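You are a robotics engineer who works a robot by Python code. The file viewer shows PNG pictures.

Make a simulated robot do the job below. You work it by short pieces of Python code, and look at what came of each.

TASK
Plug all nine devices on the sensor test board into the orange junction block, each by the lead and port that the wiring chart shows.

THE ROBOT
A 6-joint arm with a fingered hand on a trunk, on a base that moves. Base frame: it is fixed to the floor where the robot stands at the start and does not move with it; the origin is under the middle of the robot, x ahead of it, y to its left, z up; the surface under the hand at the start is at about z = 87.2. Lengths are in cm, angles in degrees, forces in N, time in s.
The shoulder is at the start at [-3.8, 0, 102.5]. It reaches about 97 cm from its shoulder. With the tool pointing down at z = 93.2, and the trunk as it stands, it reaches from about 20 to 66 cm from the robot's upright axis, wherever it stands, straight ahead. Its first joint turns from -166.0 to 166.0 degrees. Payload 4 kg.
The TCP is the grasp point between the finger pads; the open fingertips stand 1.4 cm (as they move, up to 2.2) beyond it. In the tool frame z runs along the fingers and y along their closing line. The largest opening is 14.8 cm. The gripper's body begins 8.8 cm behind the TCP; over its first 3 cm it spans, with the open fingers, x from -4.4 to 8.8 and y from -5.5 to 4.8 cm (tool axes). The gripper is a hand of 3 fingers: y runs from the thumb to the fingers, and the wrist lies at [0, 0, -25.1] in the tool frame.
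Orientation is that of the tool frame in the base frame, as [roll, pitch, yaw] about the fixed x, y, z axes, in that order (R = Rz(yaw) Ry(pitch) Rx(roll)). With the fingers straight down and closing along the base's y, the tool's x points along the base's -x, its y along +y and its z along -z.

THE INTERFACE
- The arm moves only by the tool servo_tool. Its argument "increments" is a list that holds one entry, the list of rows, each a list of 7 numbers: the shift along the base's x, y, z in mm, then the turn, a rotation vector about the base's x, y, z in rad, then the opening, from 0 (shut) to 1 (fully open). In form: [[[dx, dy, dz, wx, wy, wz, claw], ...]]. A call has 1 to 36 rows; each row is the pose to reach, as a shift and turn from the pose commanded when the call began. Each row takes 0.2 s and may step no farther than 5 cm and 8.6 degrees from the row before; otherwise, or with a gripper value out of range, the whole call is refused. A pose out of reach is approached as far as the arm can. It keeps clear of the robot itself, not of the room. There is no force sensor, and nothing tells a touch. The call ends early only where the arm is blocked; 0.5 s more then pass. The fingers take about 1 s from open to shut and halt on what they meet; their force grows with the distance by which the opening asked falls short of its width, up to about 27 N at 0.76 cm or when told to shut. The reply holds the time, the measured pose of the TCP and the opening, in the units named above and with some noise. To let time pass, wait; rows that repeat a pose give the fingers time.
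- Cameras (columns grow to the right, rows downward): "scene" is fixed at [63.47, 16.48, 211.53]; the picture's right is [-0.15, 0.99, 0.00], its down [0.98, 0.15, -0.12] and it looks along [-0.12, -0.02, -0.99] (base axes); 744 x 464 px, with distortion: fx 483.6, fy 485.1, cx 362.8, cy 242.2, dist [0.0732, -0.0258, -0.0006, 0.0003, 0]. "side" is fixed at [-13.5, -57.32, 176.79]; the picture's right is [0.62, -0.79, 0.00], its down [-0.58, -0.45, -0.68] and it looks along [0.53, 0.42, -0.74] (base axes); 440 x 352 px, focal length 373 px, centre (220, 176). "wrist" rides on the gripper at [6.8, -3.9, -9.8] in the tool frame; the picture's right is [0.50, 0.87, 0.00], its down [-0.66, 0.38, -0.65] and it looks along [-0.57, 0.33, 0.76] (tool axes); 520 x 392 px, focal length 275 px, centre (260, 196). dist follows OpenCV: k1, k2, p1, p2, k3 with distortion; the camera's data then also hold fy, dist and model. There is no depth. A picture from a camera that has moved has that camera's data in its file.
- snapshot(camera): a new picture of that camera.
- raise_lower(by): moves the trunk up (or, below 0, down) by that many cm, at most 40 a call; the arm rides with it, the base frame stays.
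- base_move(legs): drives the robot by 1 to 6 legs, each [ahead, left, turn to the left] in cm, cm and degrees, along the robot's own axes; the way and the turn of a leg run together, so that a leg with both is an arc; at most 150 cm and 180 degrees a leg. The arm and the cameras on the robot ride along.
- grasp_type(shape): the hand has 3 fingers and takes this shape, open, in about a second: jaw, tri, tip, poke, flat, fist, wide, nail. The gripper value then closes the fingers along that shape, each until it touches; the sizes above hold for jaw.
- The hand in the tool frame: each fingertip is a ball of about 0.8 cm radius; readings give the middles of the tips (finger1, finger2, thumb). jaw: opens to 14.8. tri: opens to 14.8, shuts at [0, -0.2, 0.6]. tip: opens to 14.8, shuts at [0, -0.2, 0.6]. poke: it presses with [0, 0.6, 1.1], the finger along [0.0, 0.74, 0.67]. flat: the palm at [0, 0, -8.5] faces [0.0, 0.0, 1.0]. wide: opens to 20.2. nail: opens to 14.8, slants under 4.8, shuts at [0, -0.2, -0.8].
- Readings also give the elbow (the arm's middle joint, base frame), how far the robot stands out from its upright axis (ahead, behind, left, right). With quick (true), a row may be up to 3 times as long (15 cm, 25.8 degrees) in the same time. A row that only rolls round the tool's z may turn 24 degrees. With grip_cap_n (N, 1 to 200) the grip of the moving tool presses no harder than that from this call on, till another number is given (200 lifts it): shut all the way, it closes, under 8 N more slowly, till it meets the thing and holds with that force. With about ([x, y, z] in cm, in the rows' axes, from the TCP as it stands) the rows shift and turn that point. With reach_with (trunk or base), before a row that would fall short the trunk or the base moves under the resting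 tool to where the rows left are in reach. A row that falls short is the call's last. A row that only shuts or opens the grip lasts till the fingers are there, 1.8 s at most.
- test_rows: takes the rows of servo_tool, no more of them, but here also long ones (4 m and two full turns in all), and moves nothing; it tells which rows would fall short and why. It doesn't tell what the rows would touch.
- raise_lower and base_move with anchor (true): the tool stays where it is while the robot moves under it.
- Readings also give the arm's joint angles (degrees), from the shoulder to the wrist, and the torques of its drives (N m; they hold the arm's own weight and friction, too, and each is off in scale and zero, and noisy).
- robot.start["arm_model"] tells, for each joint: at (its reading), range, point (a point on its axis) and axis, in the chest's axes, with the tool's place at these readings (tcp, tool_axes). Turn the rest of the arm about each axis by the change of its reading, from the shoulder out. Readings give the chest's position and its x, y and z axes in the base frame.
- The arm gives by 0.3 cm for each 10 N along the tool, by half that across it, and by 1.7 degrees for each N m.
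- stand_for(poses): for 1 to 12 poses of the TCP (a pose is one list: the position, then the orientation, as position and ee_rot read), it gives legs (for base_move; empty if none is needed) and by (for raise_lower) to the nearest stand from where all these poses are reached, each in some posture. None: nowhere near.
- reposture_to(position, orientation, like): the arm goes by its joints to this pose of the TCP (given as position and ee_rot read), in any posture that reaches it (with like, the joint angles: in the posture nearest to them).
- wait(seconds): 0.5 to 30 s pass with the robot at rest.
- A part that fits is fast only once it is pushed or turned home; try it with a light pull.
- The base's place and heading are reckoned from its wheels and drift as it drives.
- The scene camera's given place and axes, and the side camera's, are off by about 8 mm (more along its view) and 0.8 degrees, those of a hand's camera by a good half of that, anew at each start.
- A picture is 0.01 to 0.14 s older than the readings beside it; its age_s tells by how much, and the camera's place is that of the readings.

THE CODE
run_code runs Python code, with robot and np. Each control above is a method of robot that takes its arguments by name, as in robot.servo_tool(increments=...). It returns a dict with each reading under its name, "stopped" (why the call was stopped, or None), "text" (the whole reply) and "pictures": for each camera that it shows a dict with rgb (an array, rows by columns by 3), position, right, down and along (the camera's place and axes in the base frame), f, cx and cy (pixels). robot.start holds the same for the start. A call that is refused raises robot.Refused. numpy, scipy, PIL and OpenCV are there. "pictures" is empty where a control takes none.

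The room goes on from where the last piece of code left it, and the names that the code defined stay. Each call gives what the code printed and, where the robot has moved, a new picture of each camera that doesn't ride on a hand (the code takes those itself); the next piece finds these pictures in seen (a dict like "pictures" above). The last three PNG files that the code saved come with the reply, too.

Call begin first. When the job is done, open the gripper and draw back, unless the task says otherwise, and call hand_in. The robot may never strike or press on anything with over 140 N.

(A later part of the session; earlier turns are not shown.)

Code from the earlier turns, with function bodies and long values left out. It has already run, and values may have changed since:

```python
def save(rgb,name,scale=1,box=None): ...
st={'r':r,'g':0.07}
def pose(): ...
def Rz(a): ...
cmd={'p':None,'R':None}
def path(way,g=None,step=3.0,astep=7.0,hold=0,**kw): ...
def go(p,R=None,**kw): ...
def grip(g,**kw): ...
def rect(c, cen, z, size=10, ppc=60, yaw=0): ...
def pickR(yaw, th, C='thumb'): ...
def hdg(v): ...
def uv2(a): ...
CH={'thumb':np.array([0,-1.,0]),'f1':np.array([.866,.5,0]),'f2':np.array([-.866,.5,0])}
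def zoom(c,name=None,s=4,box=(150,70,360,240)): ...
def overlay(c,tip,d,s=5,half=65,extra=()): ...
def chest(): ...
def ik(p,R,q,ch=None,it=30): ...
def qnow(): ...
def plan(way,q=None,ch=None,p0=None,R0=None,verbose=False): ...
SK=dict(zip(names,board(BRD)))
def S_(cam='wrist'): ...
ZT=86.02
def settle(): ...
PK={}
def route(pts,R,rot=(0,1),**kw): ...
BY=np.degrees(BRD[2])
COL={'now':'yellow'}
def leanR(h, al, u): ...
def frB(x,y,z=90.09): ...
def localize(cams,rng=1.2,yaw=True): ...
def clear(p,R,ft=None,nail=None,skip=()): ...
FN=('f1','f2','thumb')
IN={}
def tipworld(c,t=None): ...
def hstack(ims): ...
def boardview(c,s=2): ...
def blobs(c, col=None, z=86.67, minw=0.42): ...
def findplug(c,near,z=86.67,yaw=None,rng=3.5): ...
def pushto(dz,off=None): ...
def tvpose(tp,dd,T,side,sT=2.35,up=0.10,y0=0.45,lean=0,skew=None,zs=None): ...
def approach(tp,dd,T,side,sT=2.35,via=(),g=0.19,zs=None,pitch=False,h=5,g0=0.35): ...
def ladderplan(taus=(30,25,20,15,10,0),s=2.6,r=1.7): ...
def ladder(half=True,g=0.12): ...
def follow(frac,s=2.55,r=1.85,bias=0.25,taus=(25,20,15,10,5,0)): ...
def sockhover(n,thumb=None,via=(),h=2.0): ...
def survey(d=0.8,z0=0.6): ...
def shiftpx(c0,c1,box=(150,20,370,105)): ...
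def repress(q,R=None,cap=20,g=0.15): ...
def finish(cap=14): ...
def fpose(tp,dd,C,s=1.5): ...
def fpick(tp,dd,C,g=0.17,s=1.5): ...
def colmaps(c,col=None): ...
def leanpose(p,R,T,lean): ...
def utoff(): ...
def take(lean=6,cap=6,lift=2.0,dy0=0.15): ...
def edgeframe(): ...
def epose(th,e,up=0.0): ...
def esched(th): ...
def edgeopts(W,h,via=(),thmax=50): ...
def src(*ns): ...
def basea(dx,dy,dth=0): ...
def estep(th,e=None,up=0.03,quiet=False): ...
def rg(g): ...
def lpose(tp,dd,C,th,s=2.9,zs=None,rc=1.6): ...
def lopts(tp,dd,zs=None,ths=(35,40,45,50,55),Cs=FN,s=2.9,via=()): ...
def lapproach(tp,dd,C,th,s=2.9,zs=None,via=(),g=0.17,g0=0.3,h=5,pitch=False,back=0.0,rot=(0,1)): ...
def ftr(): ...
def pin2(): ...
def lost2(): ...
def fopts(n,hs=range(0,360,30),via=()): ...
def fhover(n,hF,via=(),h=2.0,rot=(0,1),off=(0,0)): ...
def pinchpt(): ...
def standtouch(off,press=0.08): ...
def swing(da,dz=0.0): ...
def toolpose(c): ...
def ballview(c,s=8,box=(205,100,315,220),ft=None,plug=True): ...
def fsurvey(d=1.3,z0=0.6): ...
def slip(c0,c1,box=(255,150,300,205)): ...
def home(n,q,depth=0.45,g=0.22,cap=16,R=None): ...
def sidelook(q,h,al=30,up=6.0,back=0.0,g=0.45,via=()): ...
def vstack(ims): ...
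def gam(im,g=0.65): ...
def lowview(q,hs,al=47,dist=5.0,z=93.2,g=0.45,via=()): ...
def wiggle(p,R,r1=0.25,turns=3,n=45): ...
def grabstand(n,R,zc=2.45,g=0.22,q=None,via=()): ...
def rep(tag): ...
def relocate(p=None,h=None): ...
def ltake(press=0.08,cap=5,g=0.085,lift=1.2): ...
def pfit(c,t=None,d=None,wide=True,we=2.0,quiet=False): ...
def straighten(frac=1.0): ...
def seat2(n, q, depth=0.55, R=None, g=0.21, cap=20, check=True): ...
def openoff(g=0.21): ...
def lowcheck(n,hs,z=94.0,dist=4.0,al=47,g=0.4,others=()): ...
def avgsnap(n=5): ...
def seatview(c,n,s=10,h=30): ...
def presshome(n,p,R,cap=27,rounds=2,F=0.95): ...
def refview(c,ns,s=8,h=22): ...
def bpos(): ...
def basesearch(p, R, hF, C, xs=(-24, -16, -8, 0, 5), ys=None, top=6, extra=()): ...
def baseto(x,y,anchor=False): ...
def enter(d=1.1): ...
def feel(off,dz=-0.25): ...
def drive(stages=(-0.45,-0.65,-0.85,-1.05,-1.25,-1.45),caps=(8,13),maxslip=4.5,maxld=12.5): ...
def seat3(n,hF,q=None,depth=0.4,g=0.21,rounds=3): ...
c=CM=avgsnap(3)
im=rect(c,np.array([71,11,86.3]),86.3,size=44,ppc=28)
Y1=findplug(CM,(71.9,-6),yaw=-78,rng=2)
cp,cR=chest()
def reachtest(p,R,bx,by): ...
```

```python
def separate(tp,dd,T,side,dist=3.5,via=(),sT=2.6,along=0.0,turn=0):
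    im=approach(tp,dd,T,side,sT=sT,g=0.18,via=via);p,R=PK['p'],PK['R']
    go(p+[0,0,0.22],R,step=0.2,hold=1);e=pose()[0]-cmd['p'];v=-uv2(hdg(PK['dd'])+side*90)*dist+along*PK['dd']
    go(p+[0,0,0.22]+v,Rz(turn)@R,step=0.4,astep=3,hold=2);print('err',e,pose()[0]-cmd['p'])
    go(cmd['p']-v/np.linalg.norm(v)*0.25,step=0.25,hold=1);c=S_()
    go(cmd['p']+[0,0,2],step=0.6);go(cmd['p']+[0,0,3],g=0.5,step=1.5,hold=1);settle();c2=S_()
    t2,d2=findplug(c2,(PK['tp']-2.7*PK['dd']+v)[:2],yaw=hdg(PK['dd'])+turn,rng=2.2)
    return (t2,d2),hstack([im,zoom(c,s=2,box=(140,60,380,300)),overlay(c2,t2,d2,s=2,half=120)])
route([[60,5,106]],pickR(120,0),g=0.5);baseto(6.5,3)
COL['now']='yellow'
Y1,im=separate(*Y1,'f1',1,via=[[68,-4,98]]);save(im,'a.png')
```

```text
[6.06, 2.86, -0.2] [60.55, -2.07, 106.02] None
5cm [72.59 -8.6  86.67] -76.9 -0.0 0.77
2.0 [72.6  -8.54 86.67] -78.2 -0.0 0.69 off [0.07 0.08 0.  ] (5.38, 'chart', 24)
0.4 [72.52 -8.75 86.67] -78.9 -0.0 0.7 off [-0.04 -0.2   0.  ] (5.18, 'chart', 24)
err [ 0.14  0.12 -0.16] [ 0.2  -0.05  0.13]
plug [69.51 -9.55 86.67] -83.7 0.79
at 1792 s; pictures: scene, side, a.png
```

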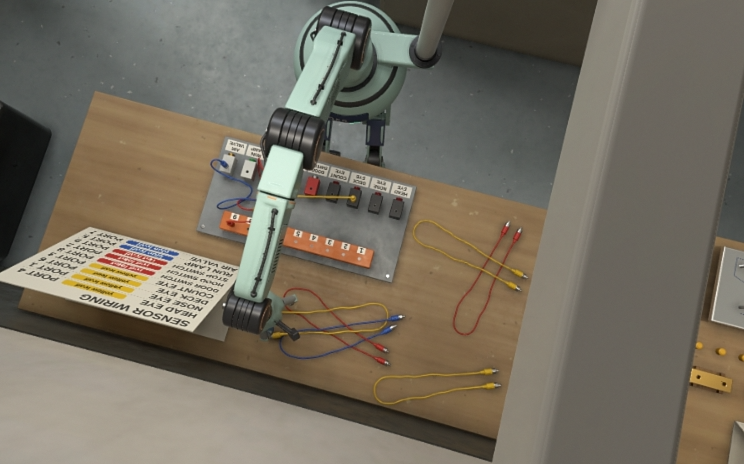

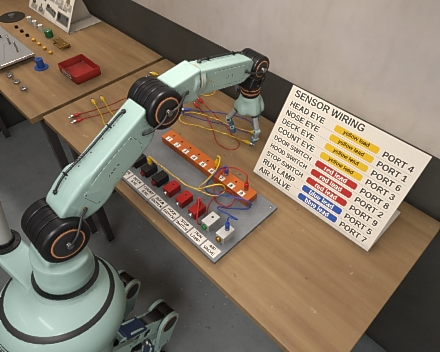

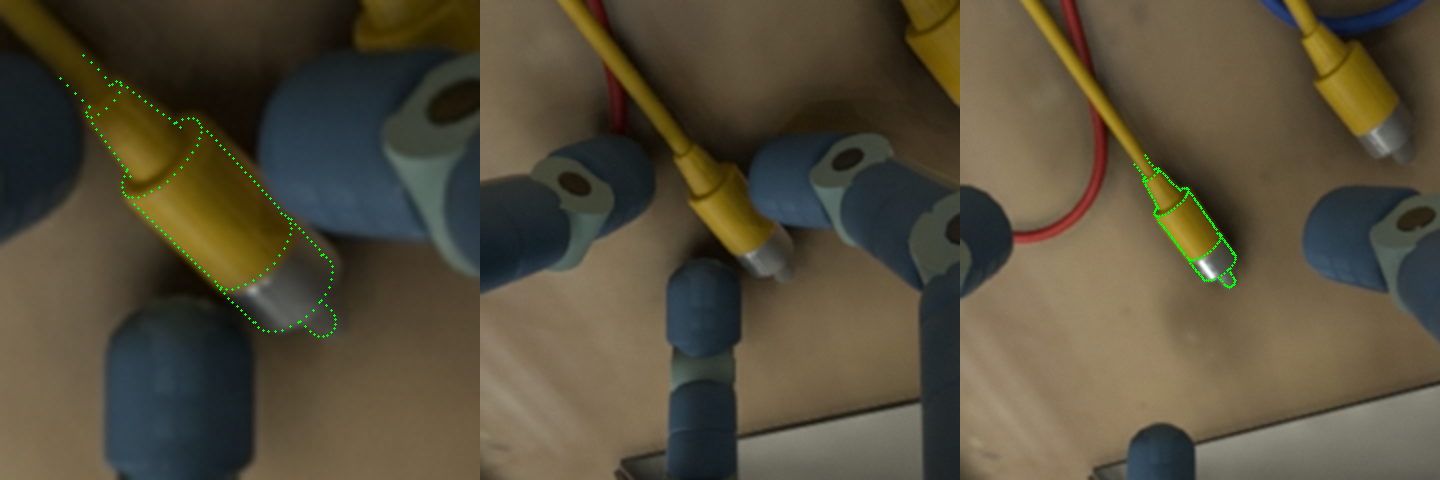

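```python
tp,dd=Y1;go(cmd['p']+[-2,2,5]);lopts(tp,dd,ZT,ths=(49,),Cs=('thumb','f1'))
im0=lapproach(tp,dd,'thumb',49,2.9,ZT,rot=(0,1));im=ltake(g=0.088)
ims=[]
for cap in (9,13):
    grip(st['g'],grip_cap_n=cap);ims.append(pfit(S_()));print(st['r']['fingertips'])
save(hstack([im0]+ims),'a.png');save(im,'b.png')
```

```text
thumb 49 (8.01, 'chart', 14) (-0.0, 'table', 0) (155, array([ -8.,  48.,  63., -54.,  72., -64.]), None)
f1 49 (8.01, 'chart', 0) (-0.0, 'table', 14) None
5cm [69.33 -9.59 86.67] -83.4 -0.0 0.72
2.0 [69.45 -9.51 86.67] -83.1 -0.0 0.75 off [0.11 0.08 0.  ] (8.03, 'chart', 14)
0.7 [69.3  -9.52 86.67] -83.5 -0.0 0.82 off [-0.13 -0.01  0.  ] (8.0, 'chart', 14)
touch 0.28:0.1 0.16:-0.4 0.04:1.0 -0.08:1.5 pose z 0.13
zc 0.01 heights [0.67 0.78 2.81]
fit [ 0.1  -1.53  3.2 ] s 3.33 off 0.28 skew 1 gap 2.59 F 1.55 phi 41 sc 0.70 [1.41 1.33 1.11]
fit [ 0.08 -1.29  3.4 ] s 3.41 off 0.30 skew 4 gap 2.61 F 2.03 phi 41 sc 0.79 [1.47 1.51 1.52]
[[1.3, 0.69, 0.67], [-1.31, 0.76, 0.58], [-0.05, -1.52, 0.58]]
fit [-0.09 -1.23  3.38] s 3.39 off 0.33 skew 4 gap 2.62 F 2.05 phi 41 sc 0.78 [1.41 1.58 1.52]
[[1.29, 0.58, 0.64], [-1.31, 0.89, 0.56], [-0.05, -1.52, 0.58]]
fit [-0.01 -1.29  3.33] s 3.39 off 0.29 skew -1 gap 2.70 F 1.97 phi 41 sc 0.77 [1.56 1.48 1.52]
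[[1.39, 0.71, 0.57], [-1.31, 0.68, 0.56], [-0.05, -1.52, 0.58]]
at 1819 s; pictures: scene, side, a.png, b.png
```

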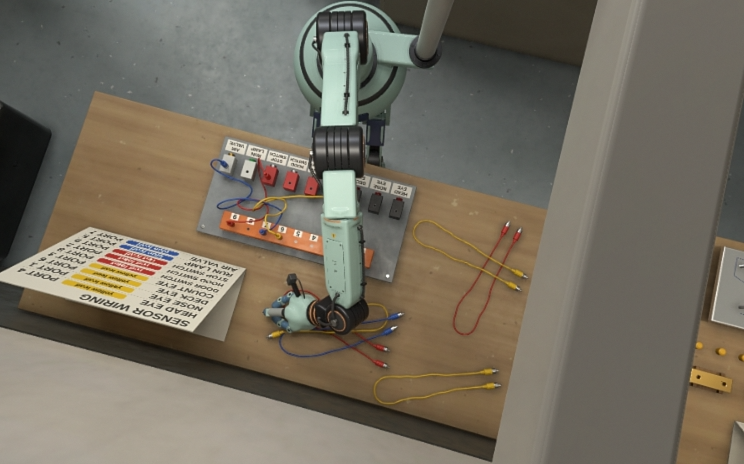

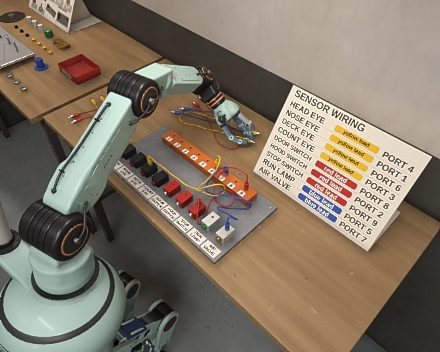

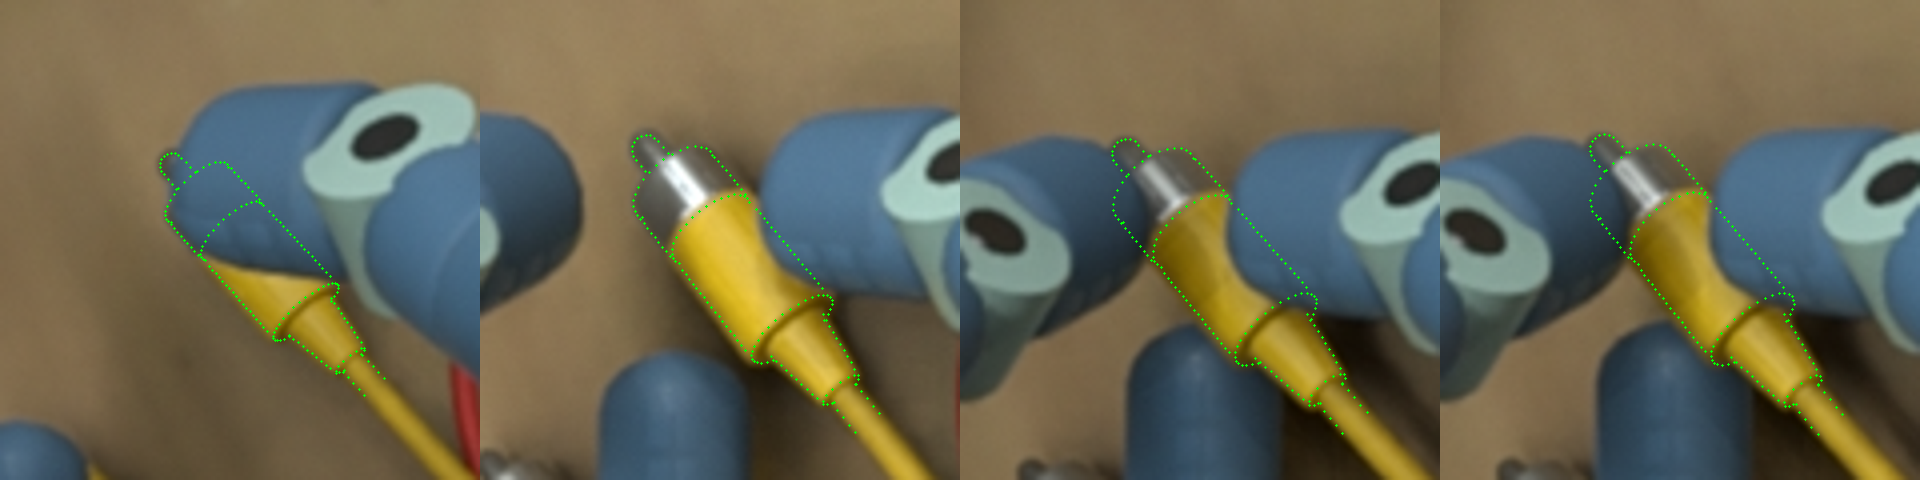

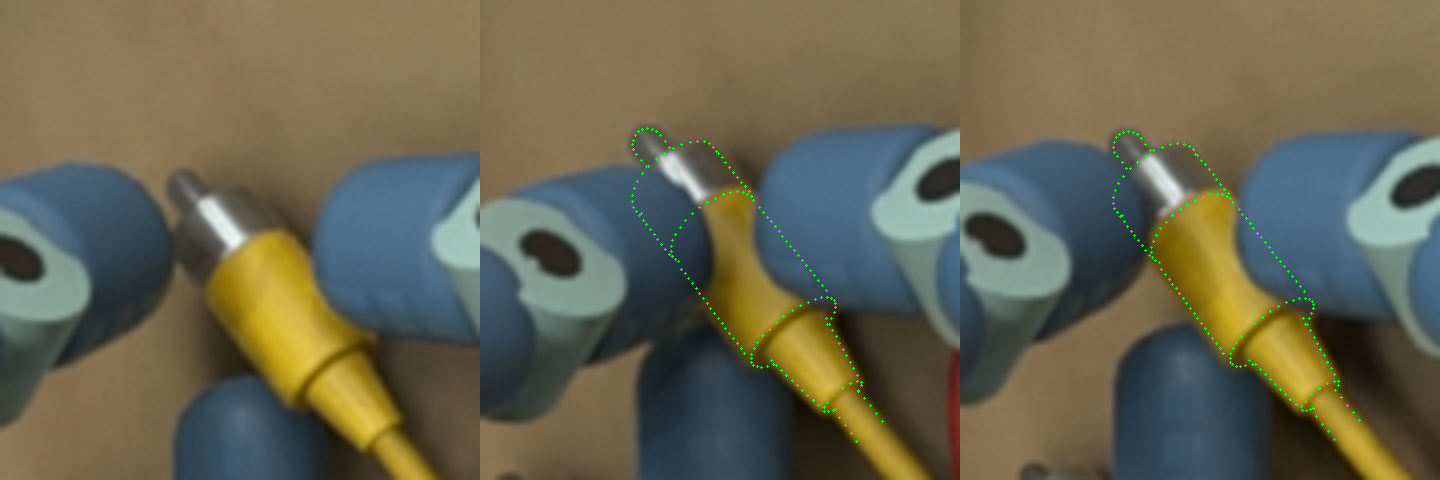

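```python
grip(0.05,grip_cap_n=6);i0=pfit(S_());print(st['r']['fingertips'])
p=cmd['p'].copy();go(p+[-0.5,0.5,3],step=1.0);c=S_();i1=pfit(c)
fopts('p3',(190,210,230,250,270))
save(hstack([i0,i1]),'a.png')
```

```text
fit [-0.18 -1.59  3.33] s 3.40 off 0.38 skew -2 gap 2.56 F 1.37 phi 42 sc 0.67 [1.24 1.43 0.88]
[[1.2, 0.31, 0.47], [-1.35, 0.47, 0.6], [0.01, -0.88, 0.48]]
fit [-0.18 -1.58  3.38] s 3.40 off 0.38 skew 0 gap 2.55 F 1.41 phi 42 sc 0.67 [1.23 1.43 0.76]
190 cam hdg 122 (1.51, 'block', 15) no route
210 cam hdg 142 (1.48, 'block', 16) (-66, array([  14.,   -2.,  129.,   72.,   32., -103.]))
230 cam hdg 162 (1.48, 'block', 16) (-46, array([  19.,    5.,  119.,   62.,   50., -112.]))
250 cam hdg -178 (1.48, 'block', 16) (-26, array([  20.,   12.,  107.,   52.,   65., -119.]))
270 cam hdg -158 (1.48, 'block', 16) (-6, array([  18.,   20.,   94.,   43.,   78., -127.]))
at 1826 s; pictures: scene, side, a.png
```

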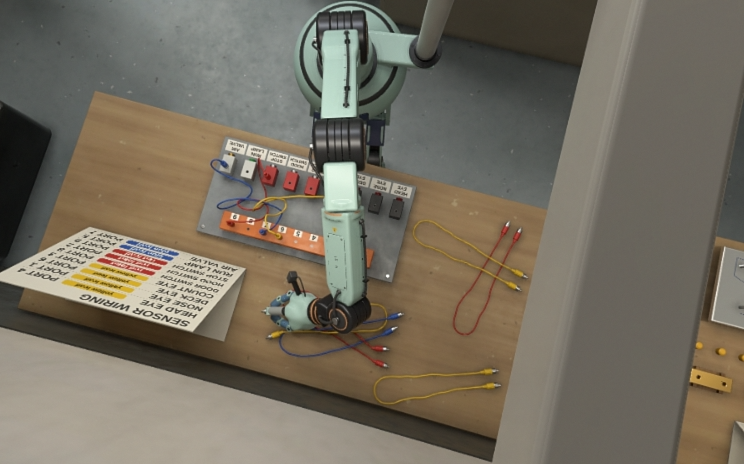

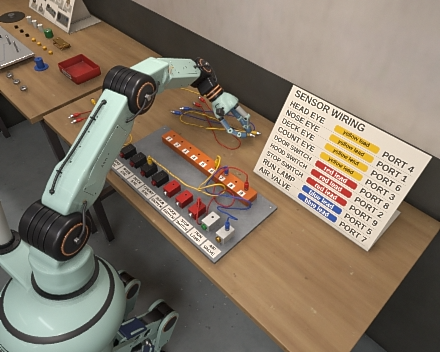

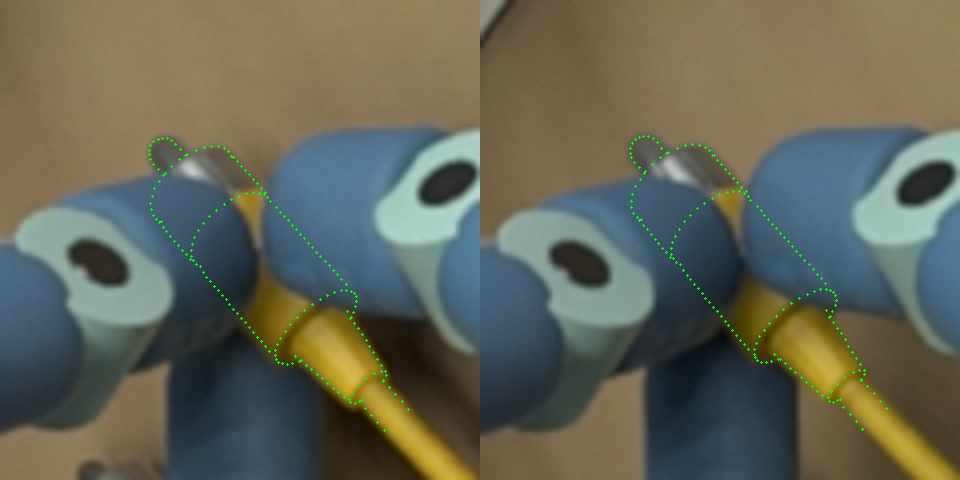

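```python
route([[66,-4,96],[60,0,100]],pickR(255,0),step=1.5)
im=fhover('p3',245);save(im,'a.png');save(enter(),'b.png')
```

```text
fit [-0.17 -1.67  3.4 ] s 3.46 off 0.46 skew 1 gap 2.43 F 1.52 phi 45 sc 0.61 [1.15 1.43 0.76]
board shift [-0.13  0.14] yaw 0.00 n 5 res med 0.03 max 0.05
socket [0. 0. 0.] 1.69
(1.35, 'block', 16)
[[-0.17, -1.66, 3.4], [-0.17, -1.66, 3.41], [-0.18, -1.66, 3.41]] s 3.46 off 0.46 skew 1 gap 2.43 F 1.52 phi 45
touch 0.47:0.6 0.34:1.1 0.21:0.8 0.08:0.8 -0.05:0.5 -0.18:1.8 pose z 0.04
fit [-0.17 -1.61  3.41] s 3.43 off 0.42 skew 3 gap 2.40 F 1.49 phi 43 sc 0.60 [1.16 1.39 0.76]
zc -0.07 tip-q [0.91 0.86] expected [0.92 0.6 ] ring 1.61 [ 0.19 -0.13] tip z by fit 0.05
dz -0.10 depth 0.01 load -0.6 by load 0.12 [0.04 0.01]
dz -0.25 depth 0.13 load 1.9 by load 0.19 [0.08 0.03]
fit [-0.25 -1.51  3.39] s 3.38 off 0.48 skew -1 gap 2.50 F 1.51 phi 43 sc 0.68 [1.25 1.37 0.76]
[2.4 0.6] tip [-0.04  0.05 -0.12]
at 1845 s; pictures: scene, side, a.png, b.png
```

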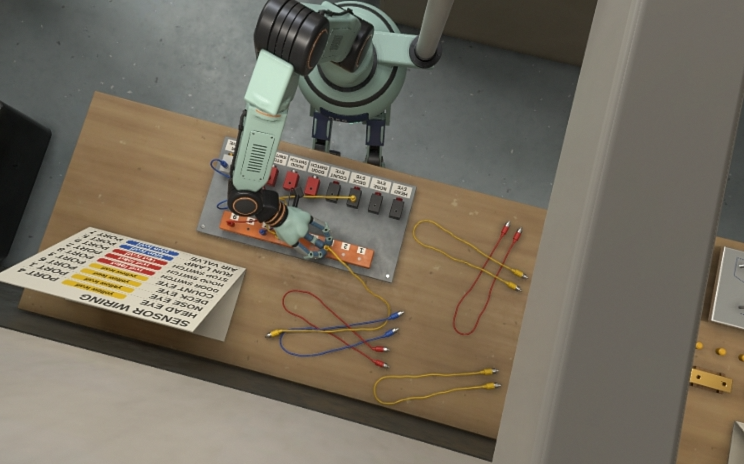

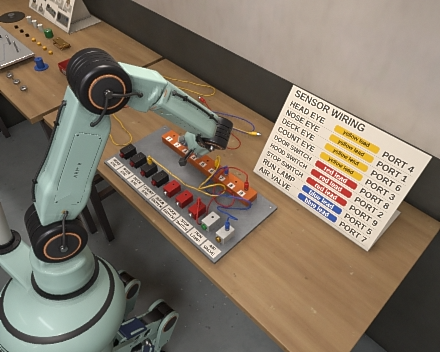

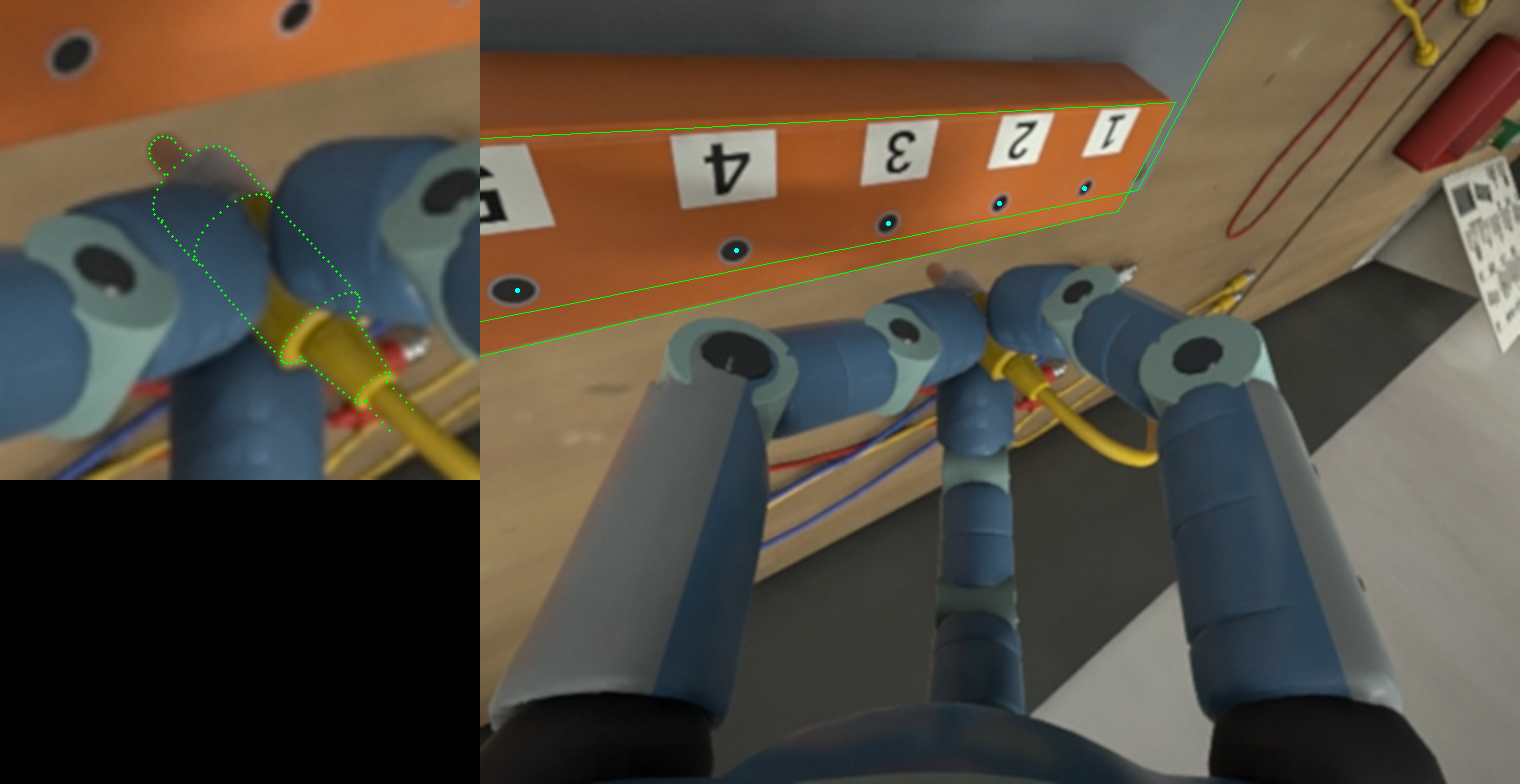

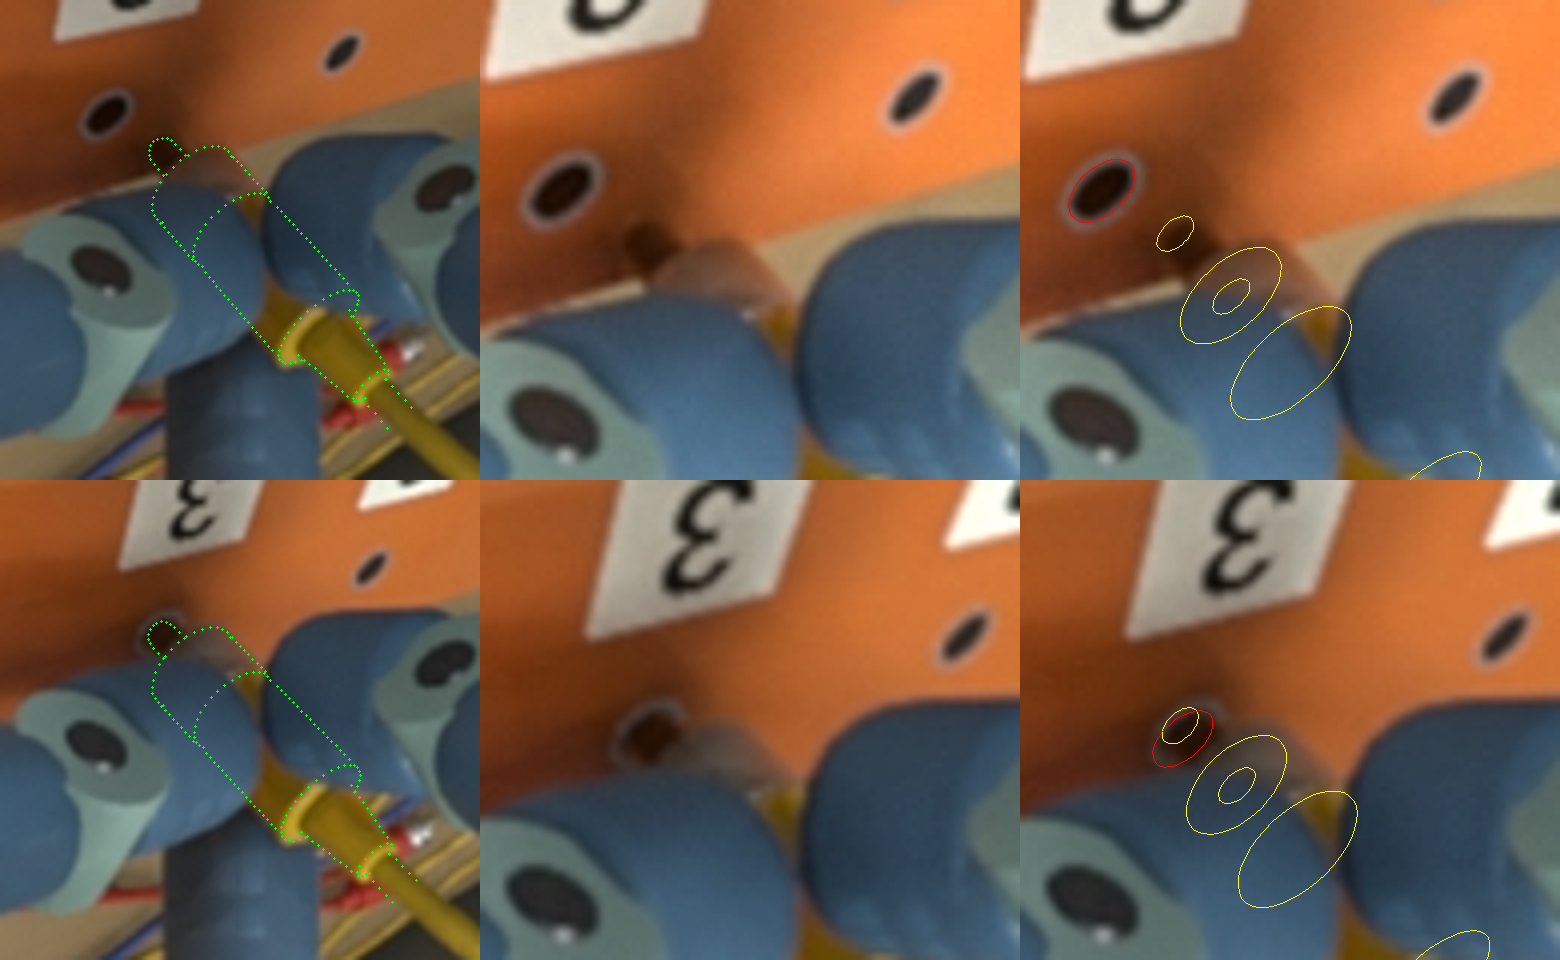

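```python
def drive(stages=(-0.45,-0.65,-0.85,-1.05,-1.25,-1.45),caps=(9,),maxslip=4.5,maxld=11,g=None):
    ims=[]
    for cap in caps:
        grip(st['g'] if g is None else g,grip_cap_n=cap);c=S_();im=pfit(c)
        if PK['hs']<0.4: save(im,'z.png');raise RuntimeError('lost?')
    if not caps: c=S_();im=pfit(c)
    cA=IN['cA']=c;ims.append(im)
    for dz in stages:
        d,ld=pushto(dz);c=S_();im=pfit(c,quiet=True);sl=slip(cA,c);print('    slip',sl,pin2(),ftr(),'clr',clear(pose()[0],cmd['R'])[0],'tip',tipworld(c)-IN['qs'])
        if np.linalg.norm(sl)>maxslip or ld>maxld: break
    return hstack(ims+[im,gam(zoom(c,s=8,box=(215,105,275,165)))])
save(drive(),'a.png')
```

```text
fit [-0.27 -1.51  3.43] s 3.39 off 0.59 skew -5 gap 2.30 F 1.53 phi 42 sc 0.63 [1.12 1.26 0.7 ]
dz -0.45 depth 0.45 load 2.6 by load 0.37 [0.02 0.05]
    slip [0.8 0.4] s 3.43 off 0.62 skew -1 gap 2.30 F 1.53 phi 43 [1.12 1.29 0.66] clr 1.46 tip [ 0.    0.19 -0.31]
dz -0.65 depth 0.43 load 4.5 by load 0.51 [0.19 0.05]
    slip [1.2 0.6] s 3.39 off 0.64 skew -1 gap 2.30 F 1.55 phi 43 [1.12 1.29 0.66] clr 1.48 tip [-0.03  0.05 -0.3 ]
dz -0.85 depth 0.60 load 7.1 by load 0.64 [0.08 0.01]
    slip [2.4 0.8] s 3.32 off 0.63 skew -2 gap 2.21 F 1.57 phi 42 [1.12 1.21 0.66] clr 1.31 tip [-0.07  0.1  -0.42]
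dz -1.05 depth 0.85 load 4.7 by load 0.91 [-0.01  0.2 ]
    slip [5.4 2.4] s 2.99 off 0.92 skew -3 gap 2.13 F 1.77 phi 50 [1.09 1.21 0.7 ] clr 0.97 tip [-0.06 -0.03 -0.48]
at 1850 s; pictures: scene, side, a.png
```

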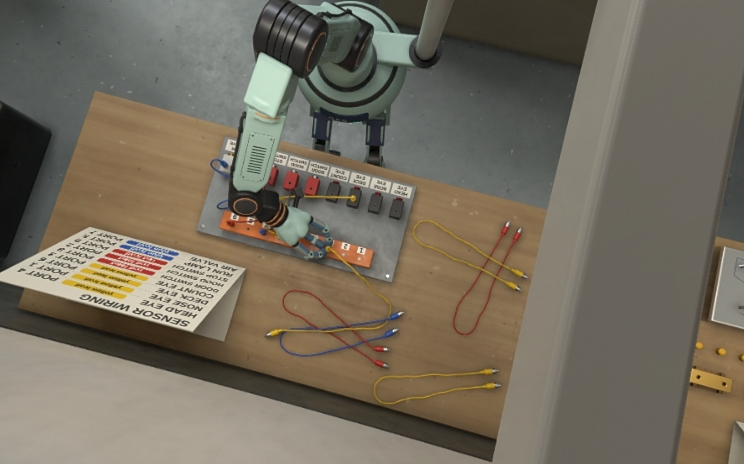

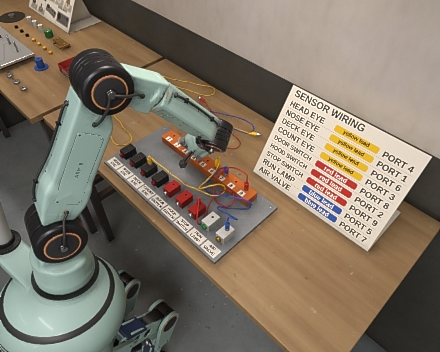

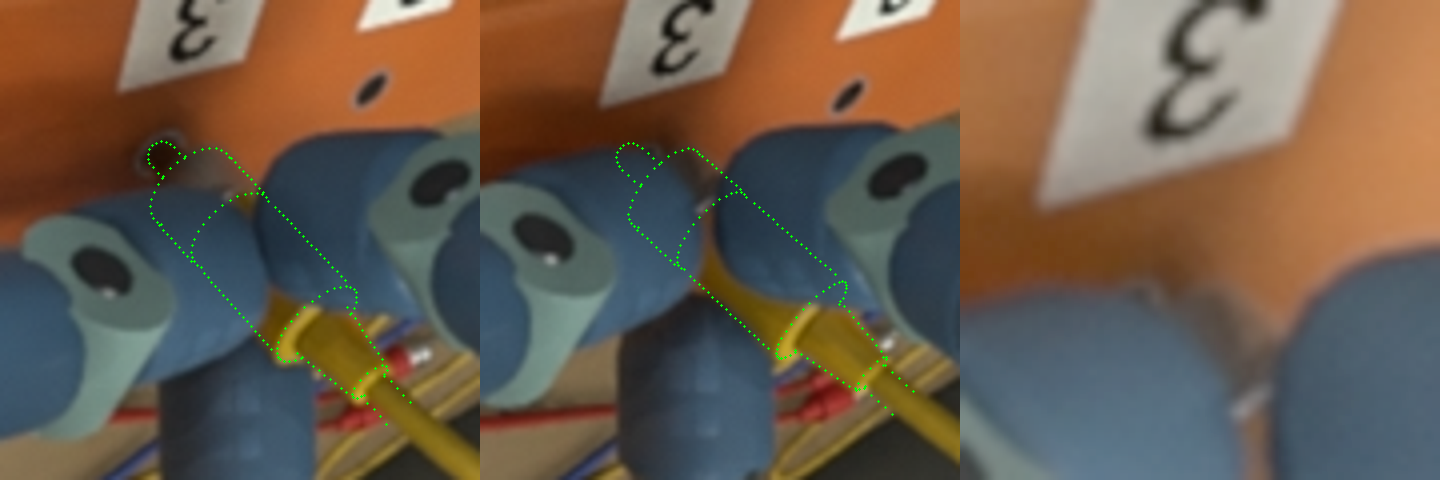

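```python
dw=cmd['R']@PK['hd'];print(dw);IN['off']=IN['off']+0.8*dw[:2]*2.7
d,ld=pushto(-1.05);c=S_();i1=pfit(c);d,ld=pushto(-1.2);c=S_();i2=pfit(c);print(cmd['R']@PK['hd'],tipworld(c)-IN['qs'])
i0=openoff();c=S_();save(hstack([i1,i2,i0]),'a.png')
```

```text
[ 0.02 -0.11 -0.99]
dz -1.05 depth 0.91 load -0.4 by load 1.06 [ 0.09 -0.  ]
fit [-0.04 -1.02  3.03] s 2.72 off 0.98 skew 3 gap 2.17 F 1.93 phi 54 sc 0.66 [1.29 1.19 1.14]
dz -1.20 depth 1.11 load 2.0 by load 1.14 [ 0.06 -0.01]
fit [-0.03 -0.85  2.94] s 2.55 off 1.05 skew -2 gap 2.30 F 1.95 phi 54 sc 0.64 [1.28 1.29 1.14]
[-0.07 -0.14 -0.99] [-0.18 -0.08 -0.3 ]
p3 stand fit [-0.12  0.    0.24  0.14 -0.28] 0.73
at 1857 s; pictures: scene, side, a.png
```

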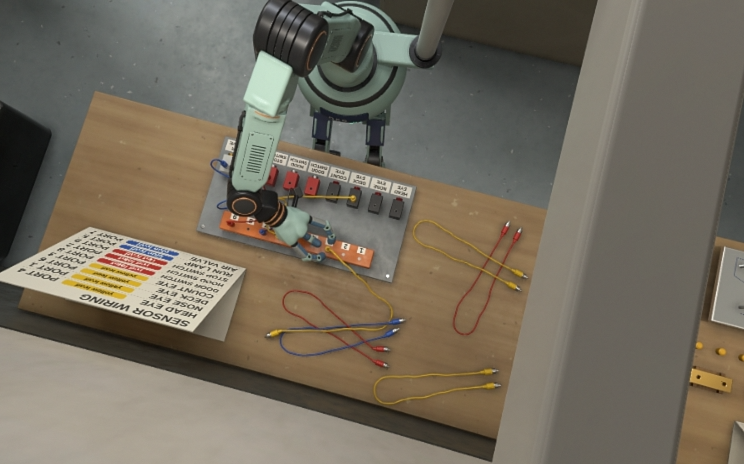

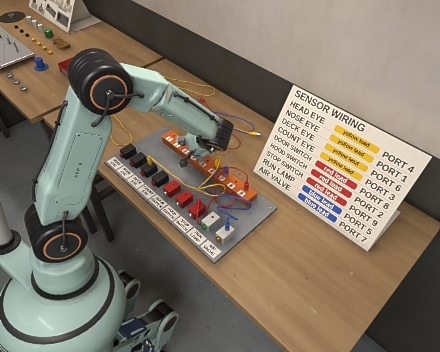

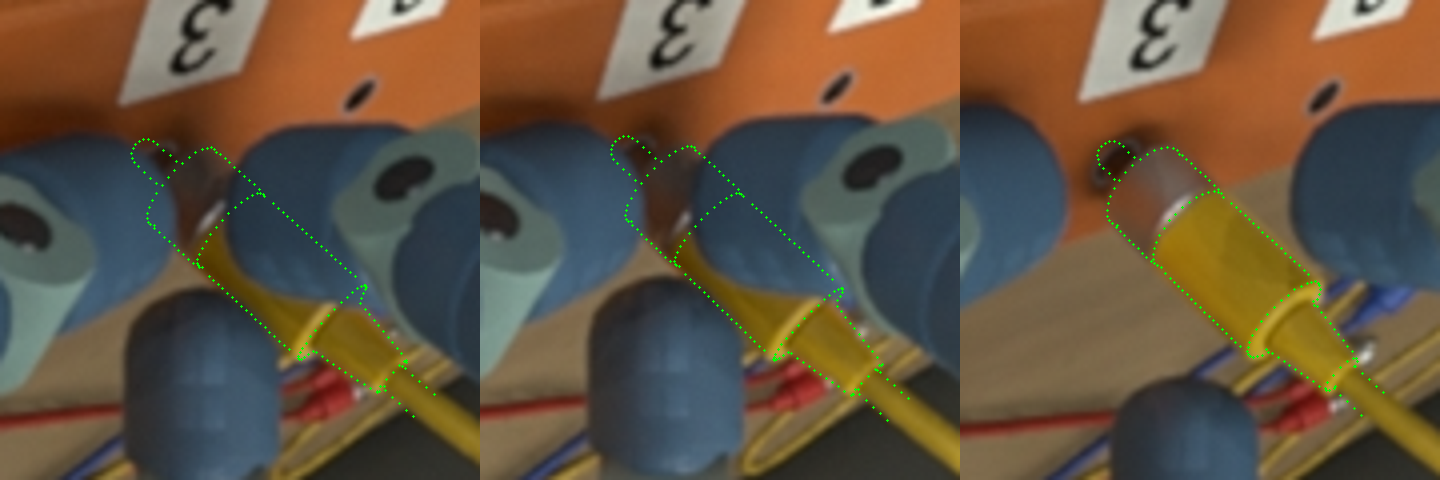

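```python
im=seat3('p3',245,depth=0.33);save(im,'a.png')
lowcheck('p3',(225,240,210,120));c=avgsnap();save(vstack([seatview(c,'p3'),refview(c,('p4','p3','p2'))]),'b.png')
```

```text
(1.4, 'block', 0) (0.9, 'block', 0)
radii [1.39 1.15 1.29] [1.23 0.95 1.23]
press dz -0.20 load 18 | wig dz -0.48 load 10 | press dz -0.57 load 16 | wig dz -0.72 load 15 | press dz -0.76 load 19 | wig dz -0.65 load 20 | last dz -0.65 load 20 | free dz -0.55 load -1 | pull dz -0.50 load -5 | again dz -0.71 load 14 | 
225 (0.87, 'plug p6', 19) True
at 1907 s; pictures: scene, side, a.png, b.png
```

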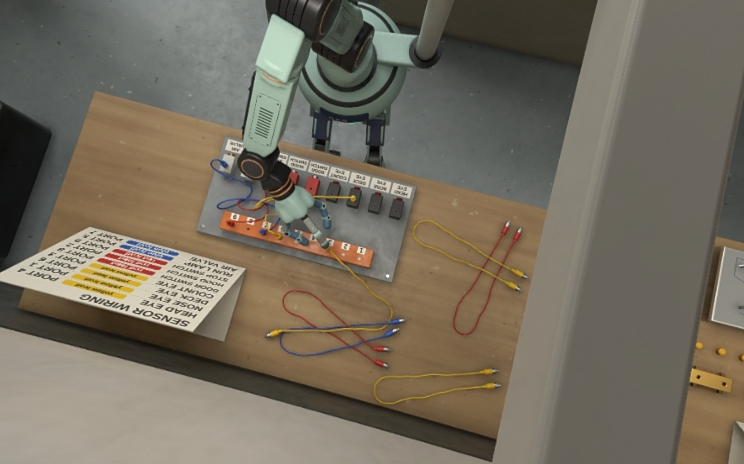

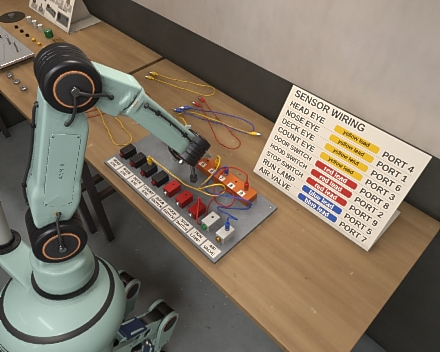

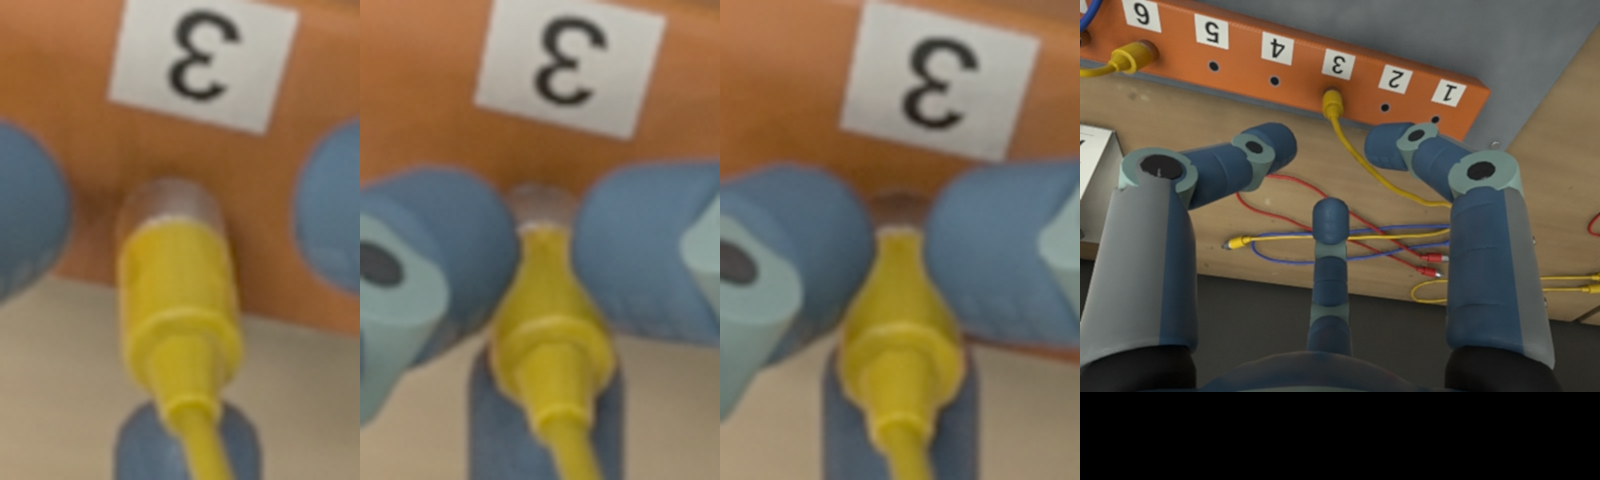

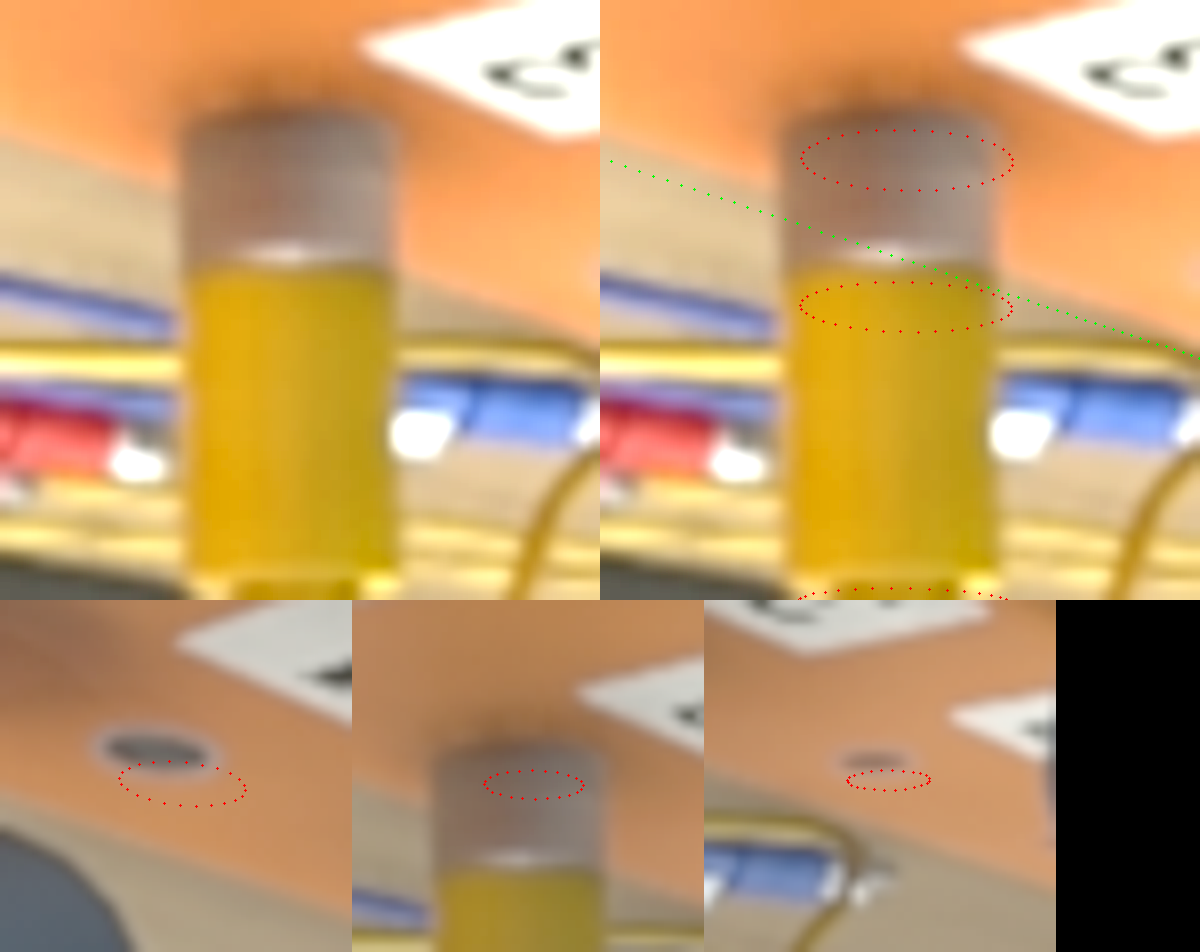

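```python
def survey_table(cen,p=None,size=36,ppc=30,name='a.png',h=0):
    p=np.array([cen[0]-4,cen[1],103]) if p is None else np.array(p,float)
    route([p],leanR(h,0,[-0.87,0.5]),g=1.0);settle();c=avgsnap(3);save(rect(c,np.array([cen[0],cen[1],86.5]),86.5,size=size,ppc=ppc),name);return c
go(cmd['p']+[0,0,9]);CM=survey_table((71,15),[68,16,101],size=36)
COL['now']='blue';print([b[0].round(1) for b in blobs(CM,None,86.67)])
```

```text
OFF 6.156244477244445 0.7683649516622174 clock: 1908.0
position: [49.35, 2.09, 96.85]
ee_rot: [152.0, 40.1, -175.2]
grip_width: 5.95
shape: tip
fingertips: [[3.23, 1.94, 0.58], [-3.2, 1.86, 0.57], [0.01, -3.67, 0.49]]
joint angles: [24.1, 2.3, 0.0, 128.9, 76.5, 49.0, 172.4]
joint torques: [-1.12, -14.99, 0.58, -2.71, 0.44, 0.27, -0.04]
elbow: [13.88, 1.07, 138.36]
out of reach, approached as far as the arm can: row 2 (row 2: joint 6 at its end (1 is at the shoulder); short by 3.1 cm and 1.0 degrees)
joints allow a turn about the tool's z of: [0.0, -340.0]
trunk travel left (down, up): [-17.5, 14.2]
robot x, y, heading: [6.07, 2.83, -0.2]
stands out: [46.3, 31.3, 35.3, 26.0]
chest position: [-0.51, 3.12, 102.91]
chest axes: [[0.9823, -0.0018, -0.1874], [0.0018, 1.0, 0.0], [0.1874, -0.0003, 0.9823]]
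Traceback (most recent call last):
  File "code287", line 4, in <module>
    go(cmd['p']+[0,0,9]);CM=survey_table((71,15),[68,16,101],size=36)
    ~~^^^^^^^^^^^^^^^^^^
  File "code5", line 45, in go
    def go(p,R=None,**kw): return path([(p,R)],**kw)
                                  ~~~~^^^^^^^^^^^^^^
  File "code5", line 43, in path
    print('OFF',e,ea,r['text']); sync(); raise RuntimeError('move fell short')
                                         ^^^^^^^^^^^^^^^^^^^^^^^^^^^^^^^^^^^^^
RuntimeError: move fell short
at 1908 s; pictures: scene, side
```

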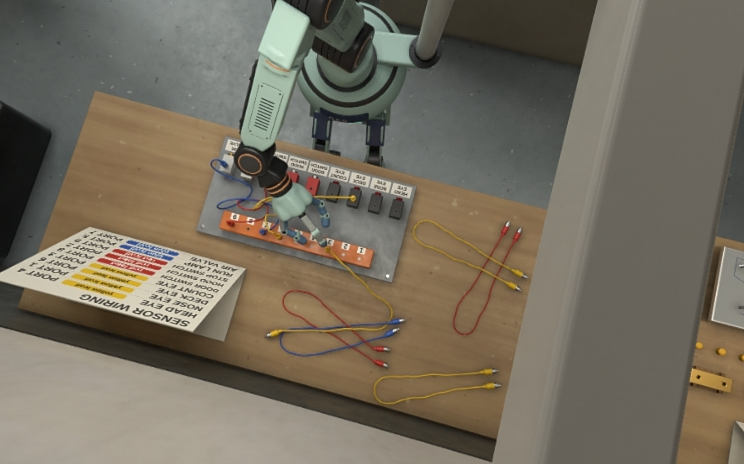

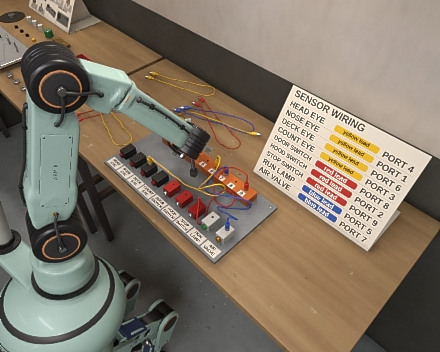

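```python
go(cmd['p']+[0,0,1],cmd['R']@Rz(-20));go(cmd['p']+[0,0,7],cmd['R']@Rz(-15));print(qnow())
def up(dz=9):
    # rise; roll the tool away from the wrist's end if need be
    for roll in (0,-20,20,-40,40):
        w=[(cmd['p']+[0,0,dz],cmd['R']@Rz(roll))]
        if not plan(w)[0]: return path(w)
    raise RuntimeError('cannot rise')
CM=survey_table((71,15),[68,16,101],size=36)
COL['now']='blue';print([b[0].round(1) for b in blobs(CM,None,86.67)])
```

```text
[ 25.2  -6.2 123.   65.   54.7 154.4]
[array([67.8, 24.4, 86.7]), array([71. , 23.1, 86.7])]
at 1921 s; pictures: scene, side, a.png
```

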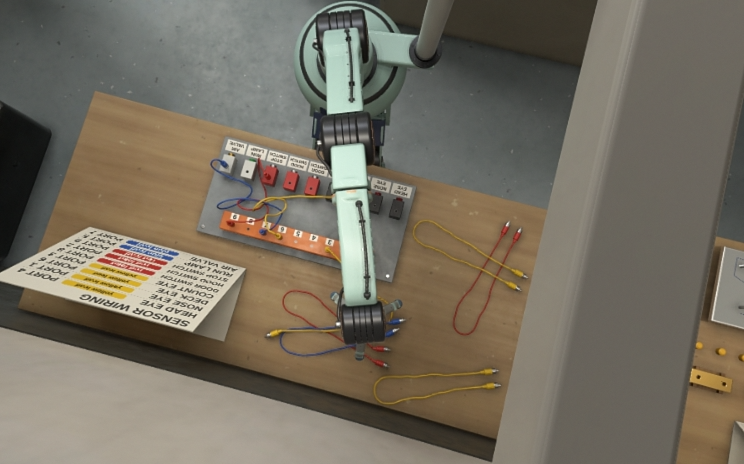

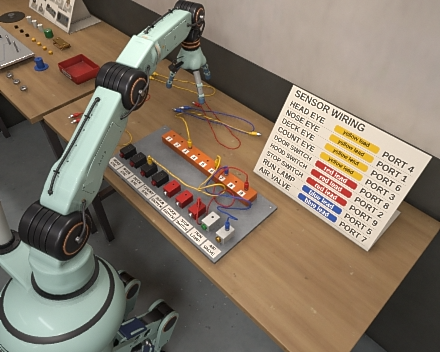

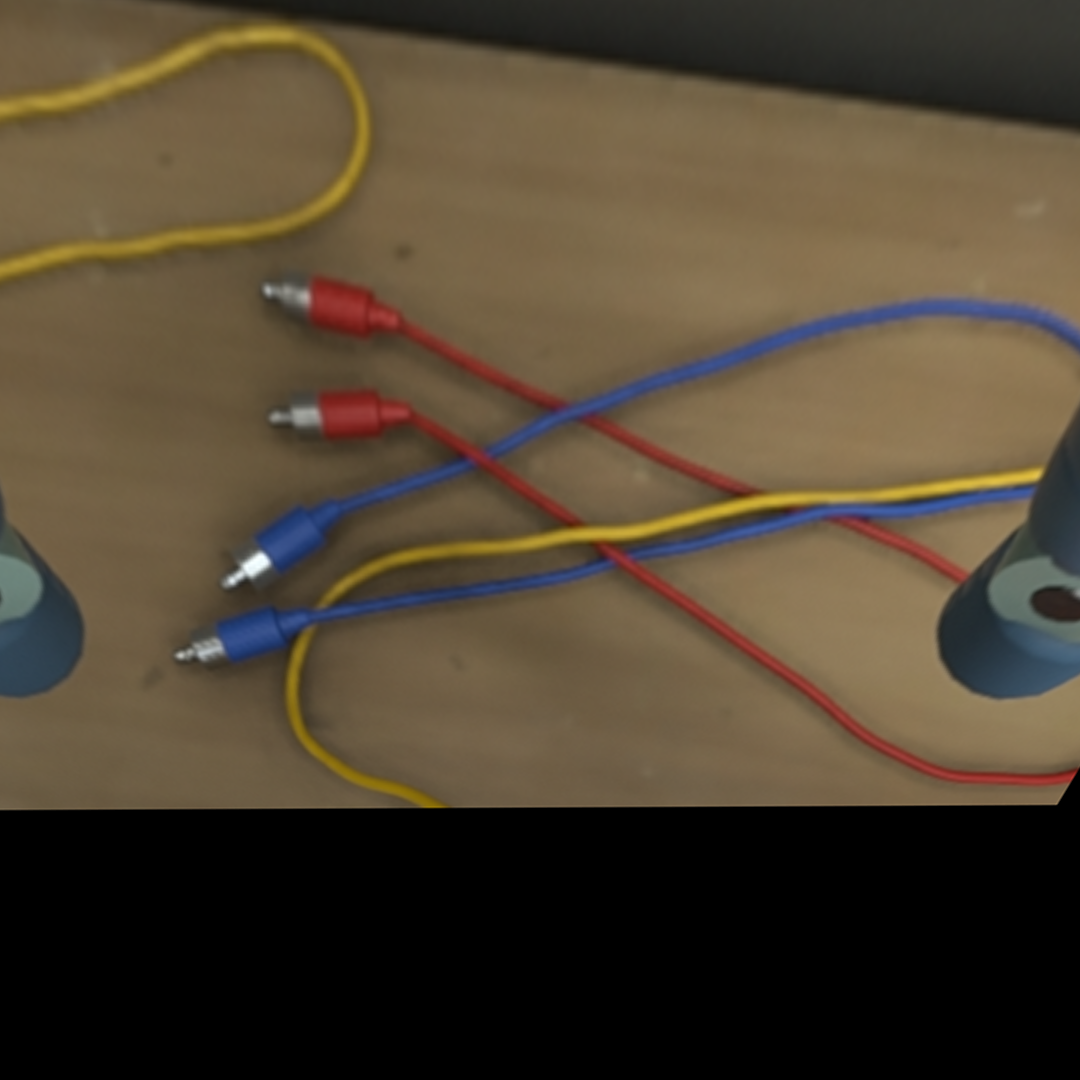

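```python
route([[55,8,106],frB(-12,0,102)],leanR(BY+180,0,[-0.87,0.5]),g=0.9);settle();c=avgsnap(3);localize([c],1.0,yaw=False)
save(boardview(c,2.0) if False else boardview(c,2),'a.png')
cs=S_('side');save(cs['rgb'],'b.png',4,box=(110,110,300,270));print(qnow())
```

```text
board shift [ 0.12 -0.14] yaw 0.00 n 3 res med 0.02 max 0.02
[  8.2 -10.4 117.4   1.6  62.2 119.3]
at 1929 s; pictures: scene, side, a.png, b.png
```

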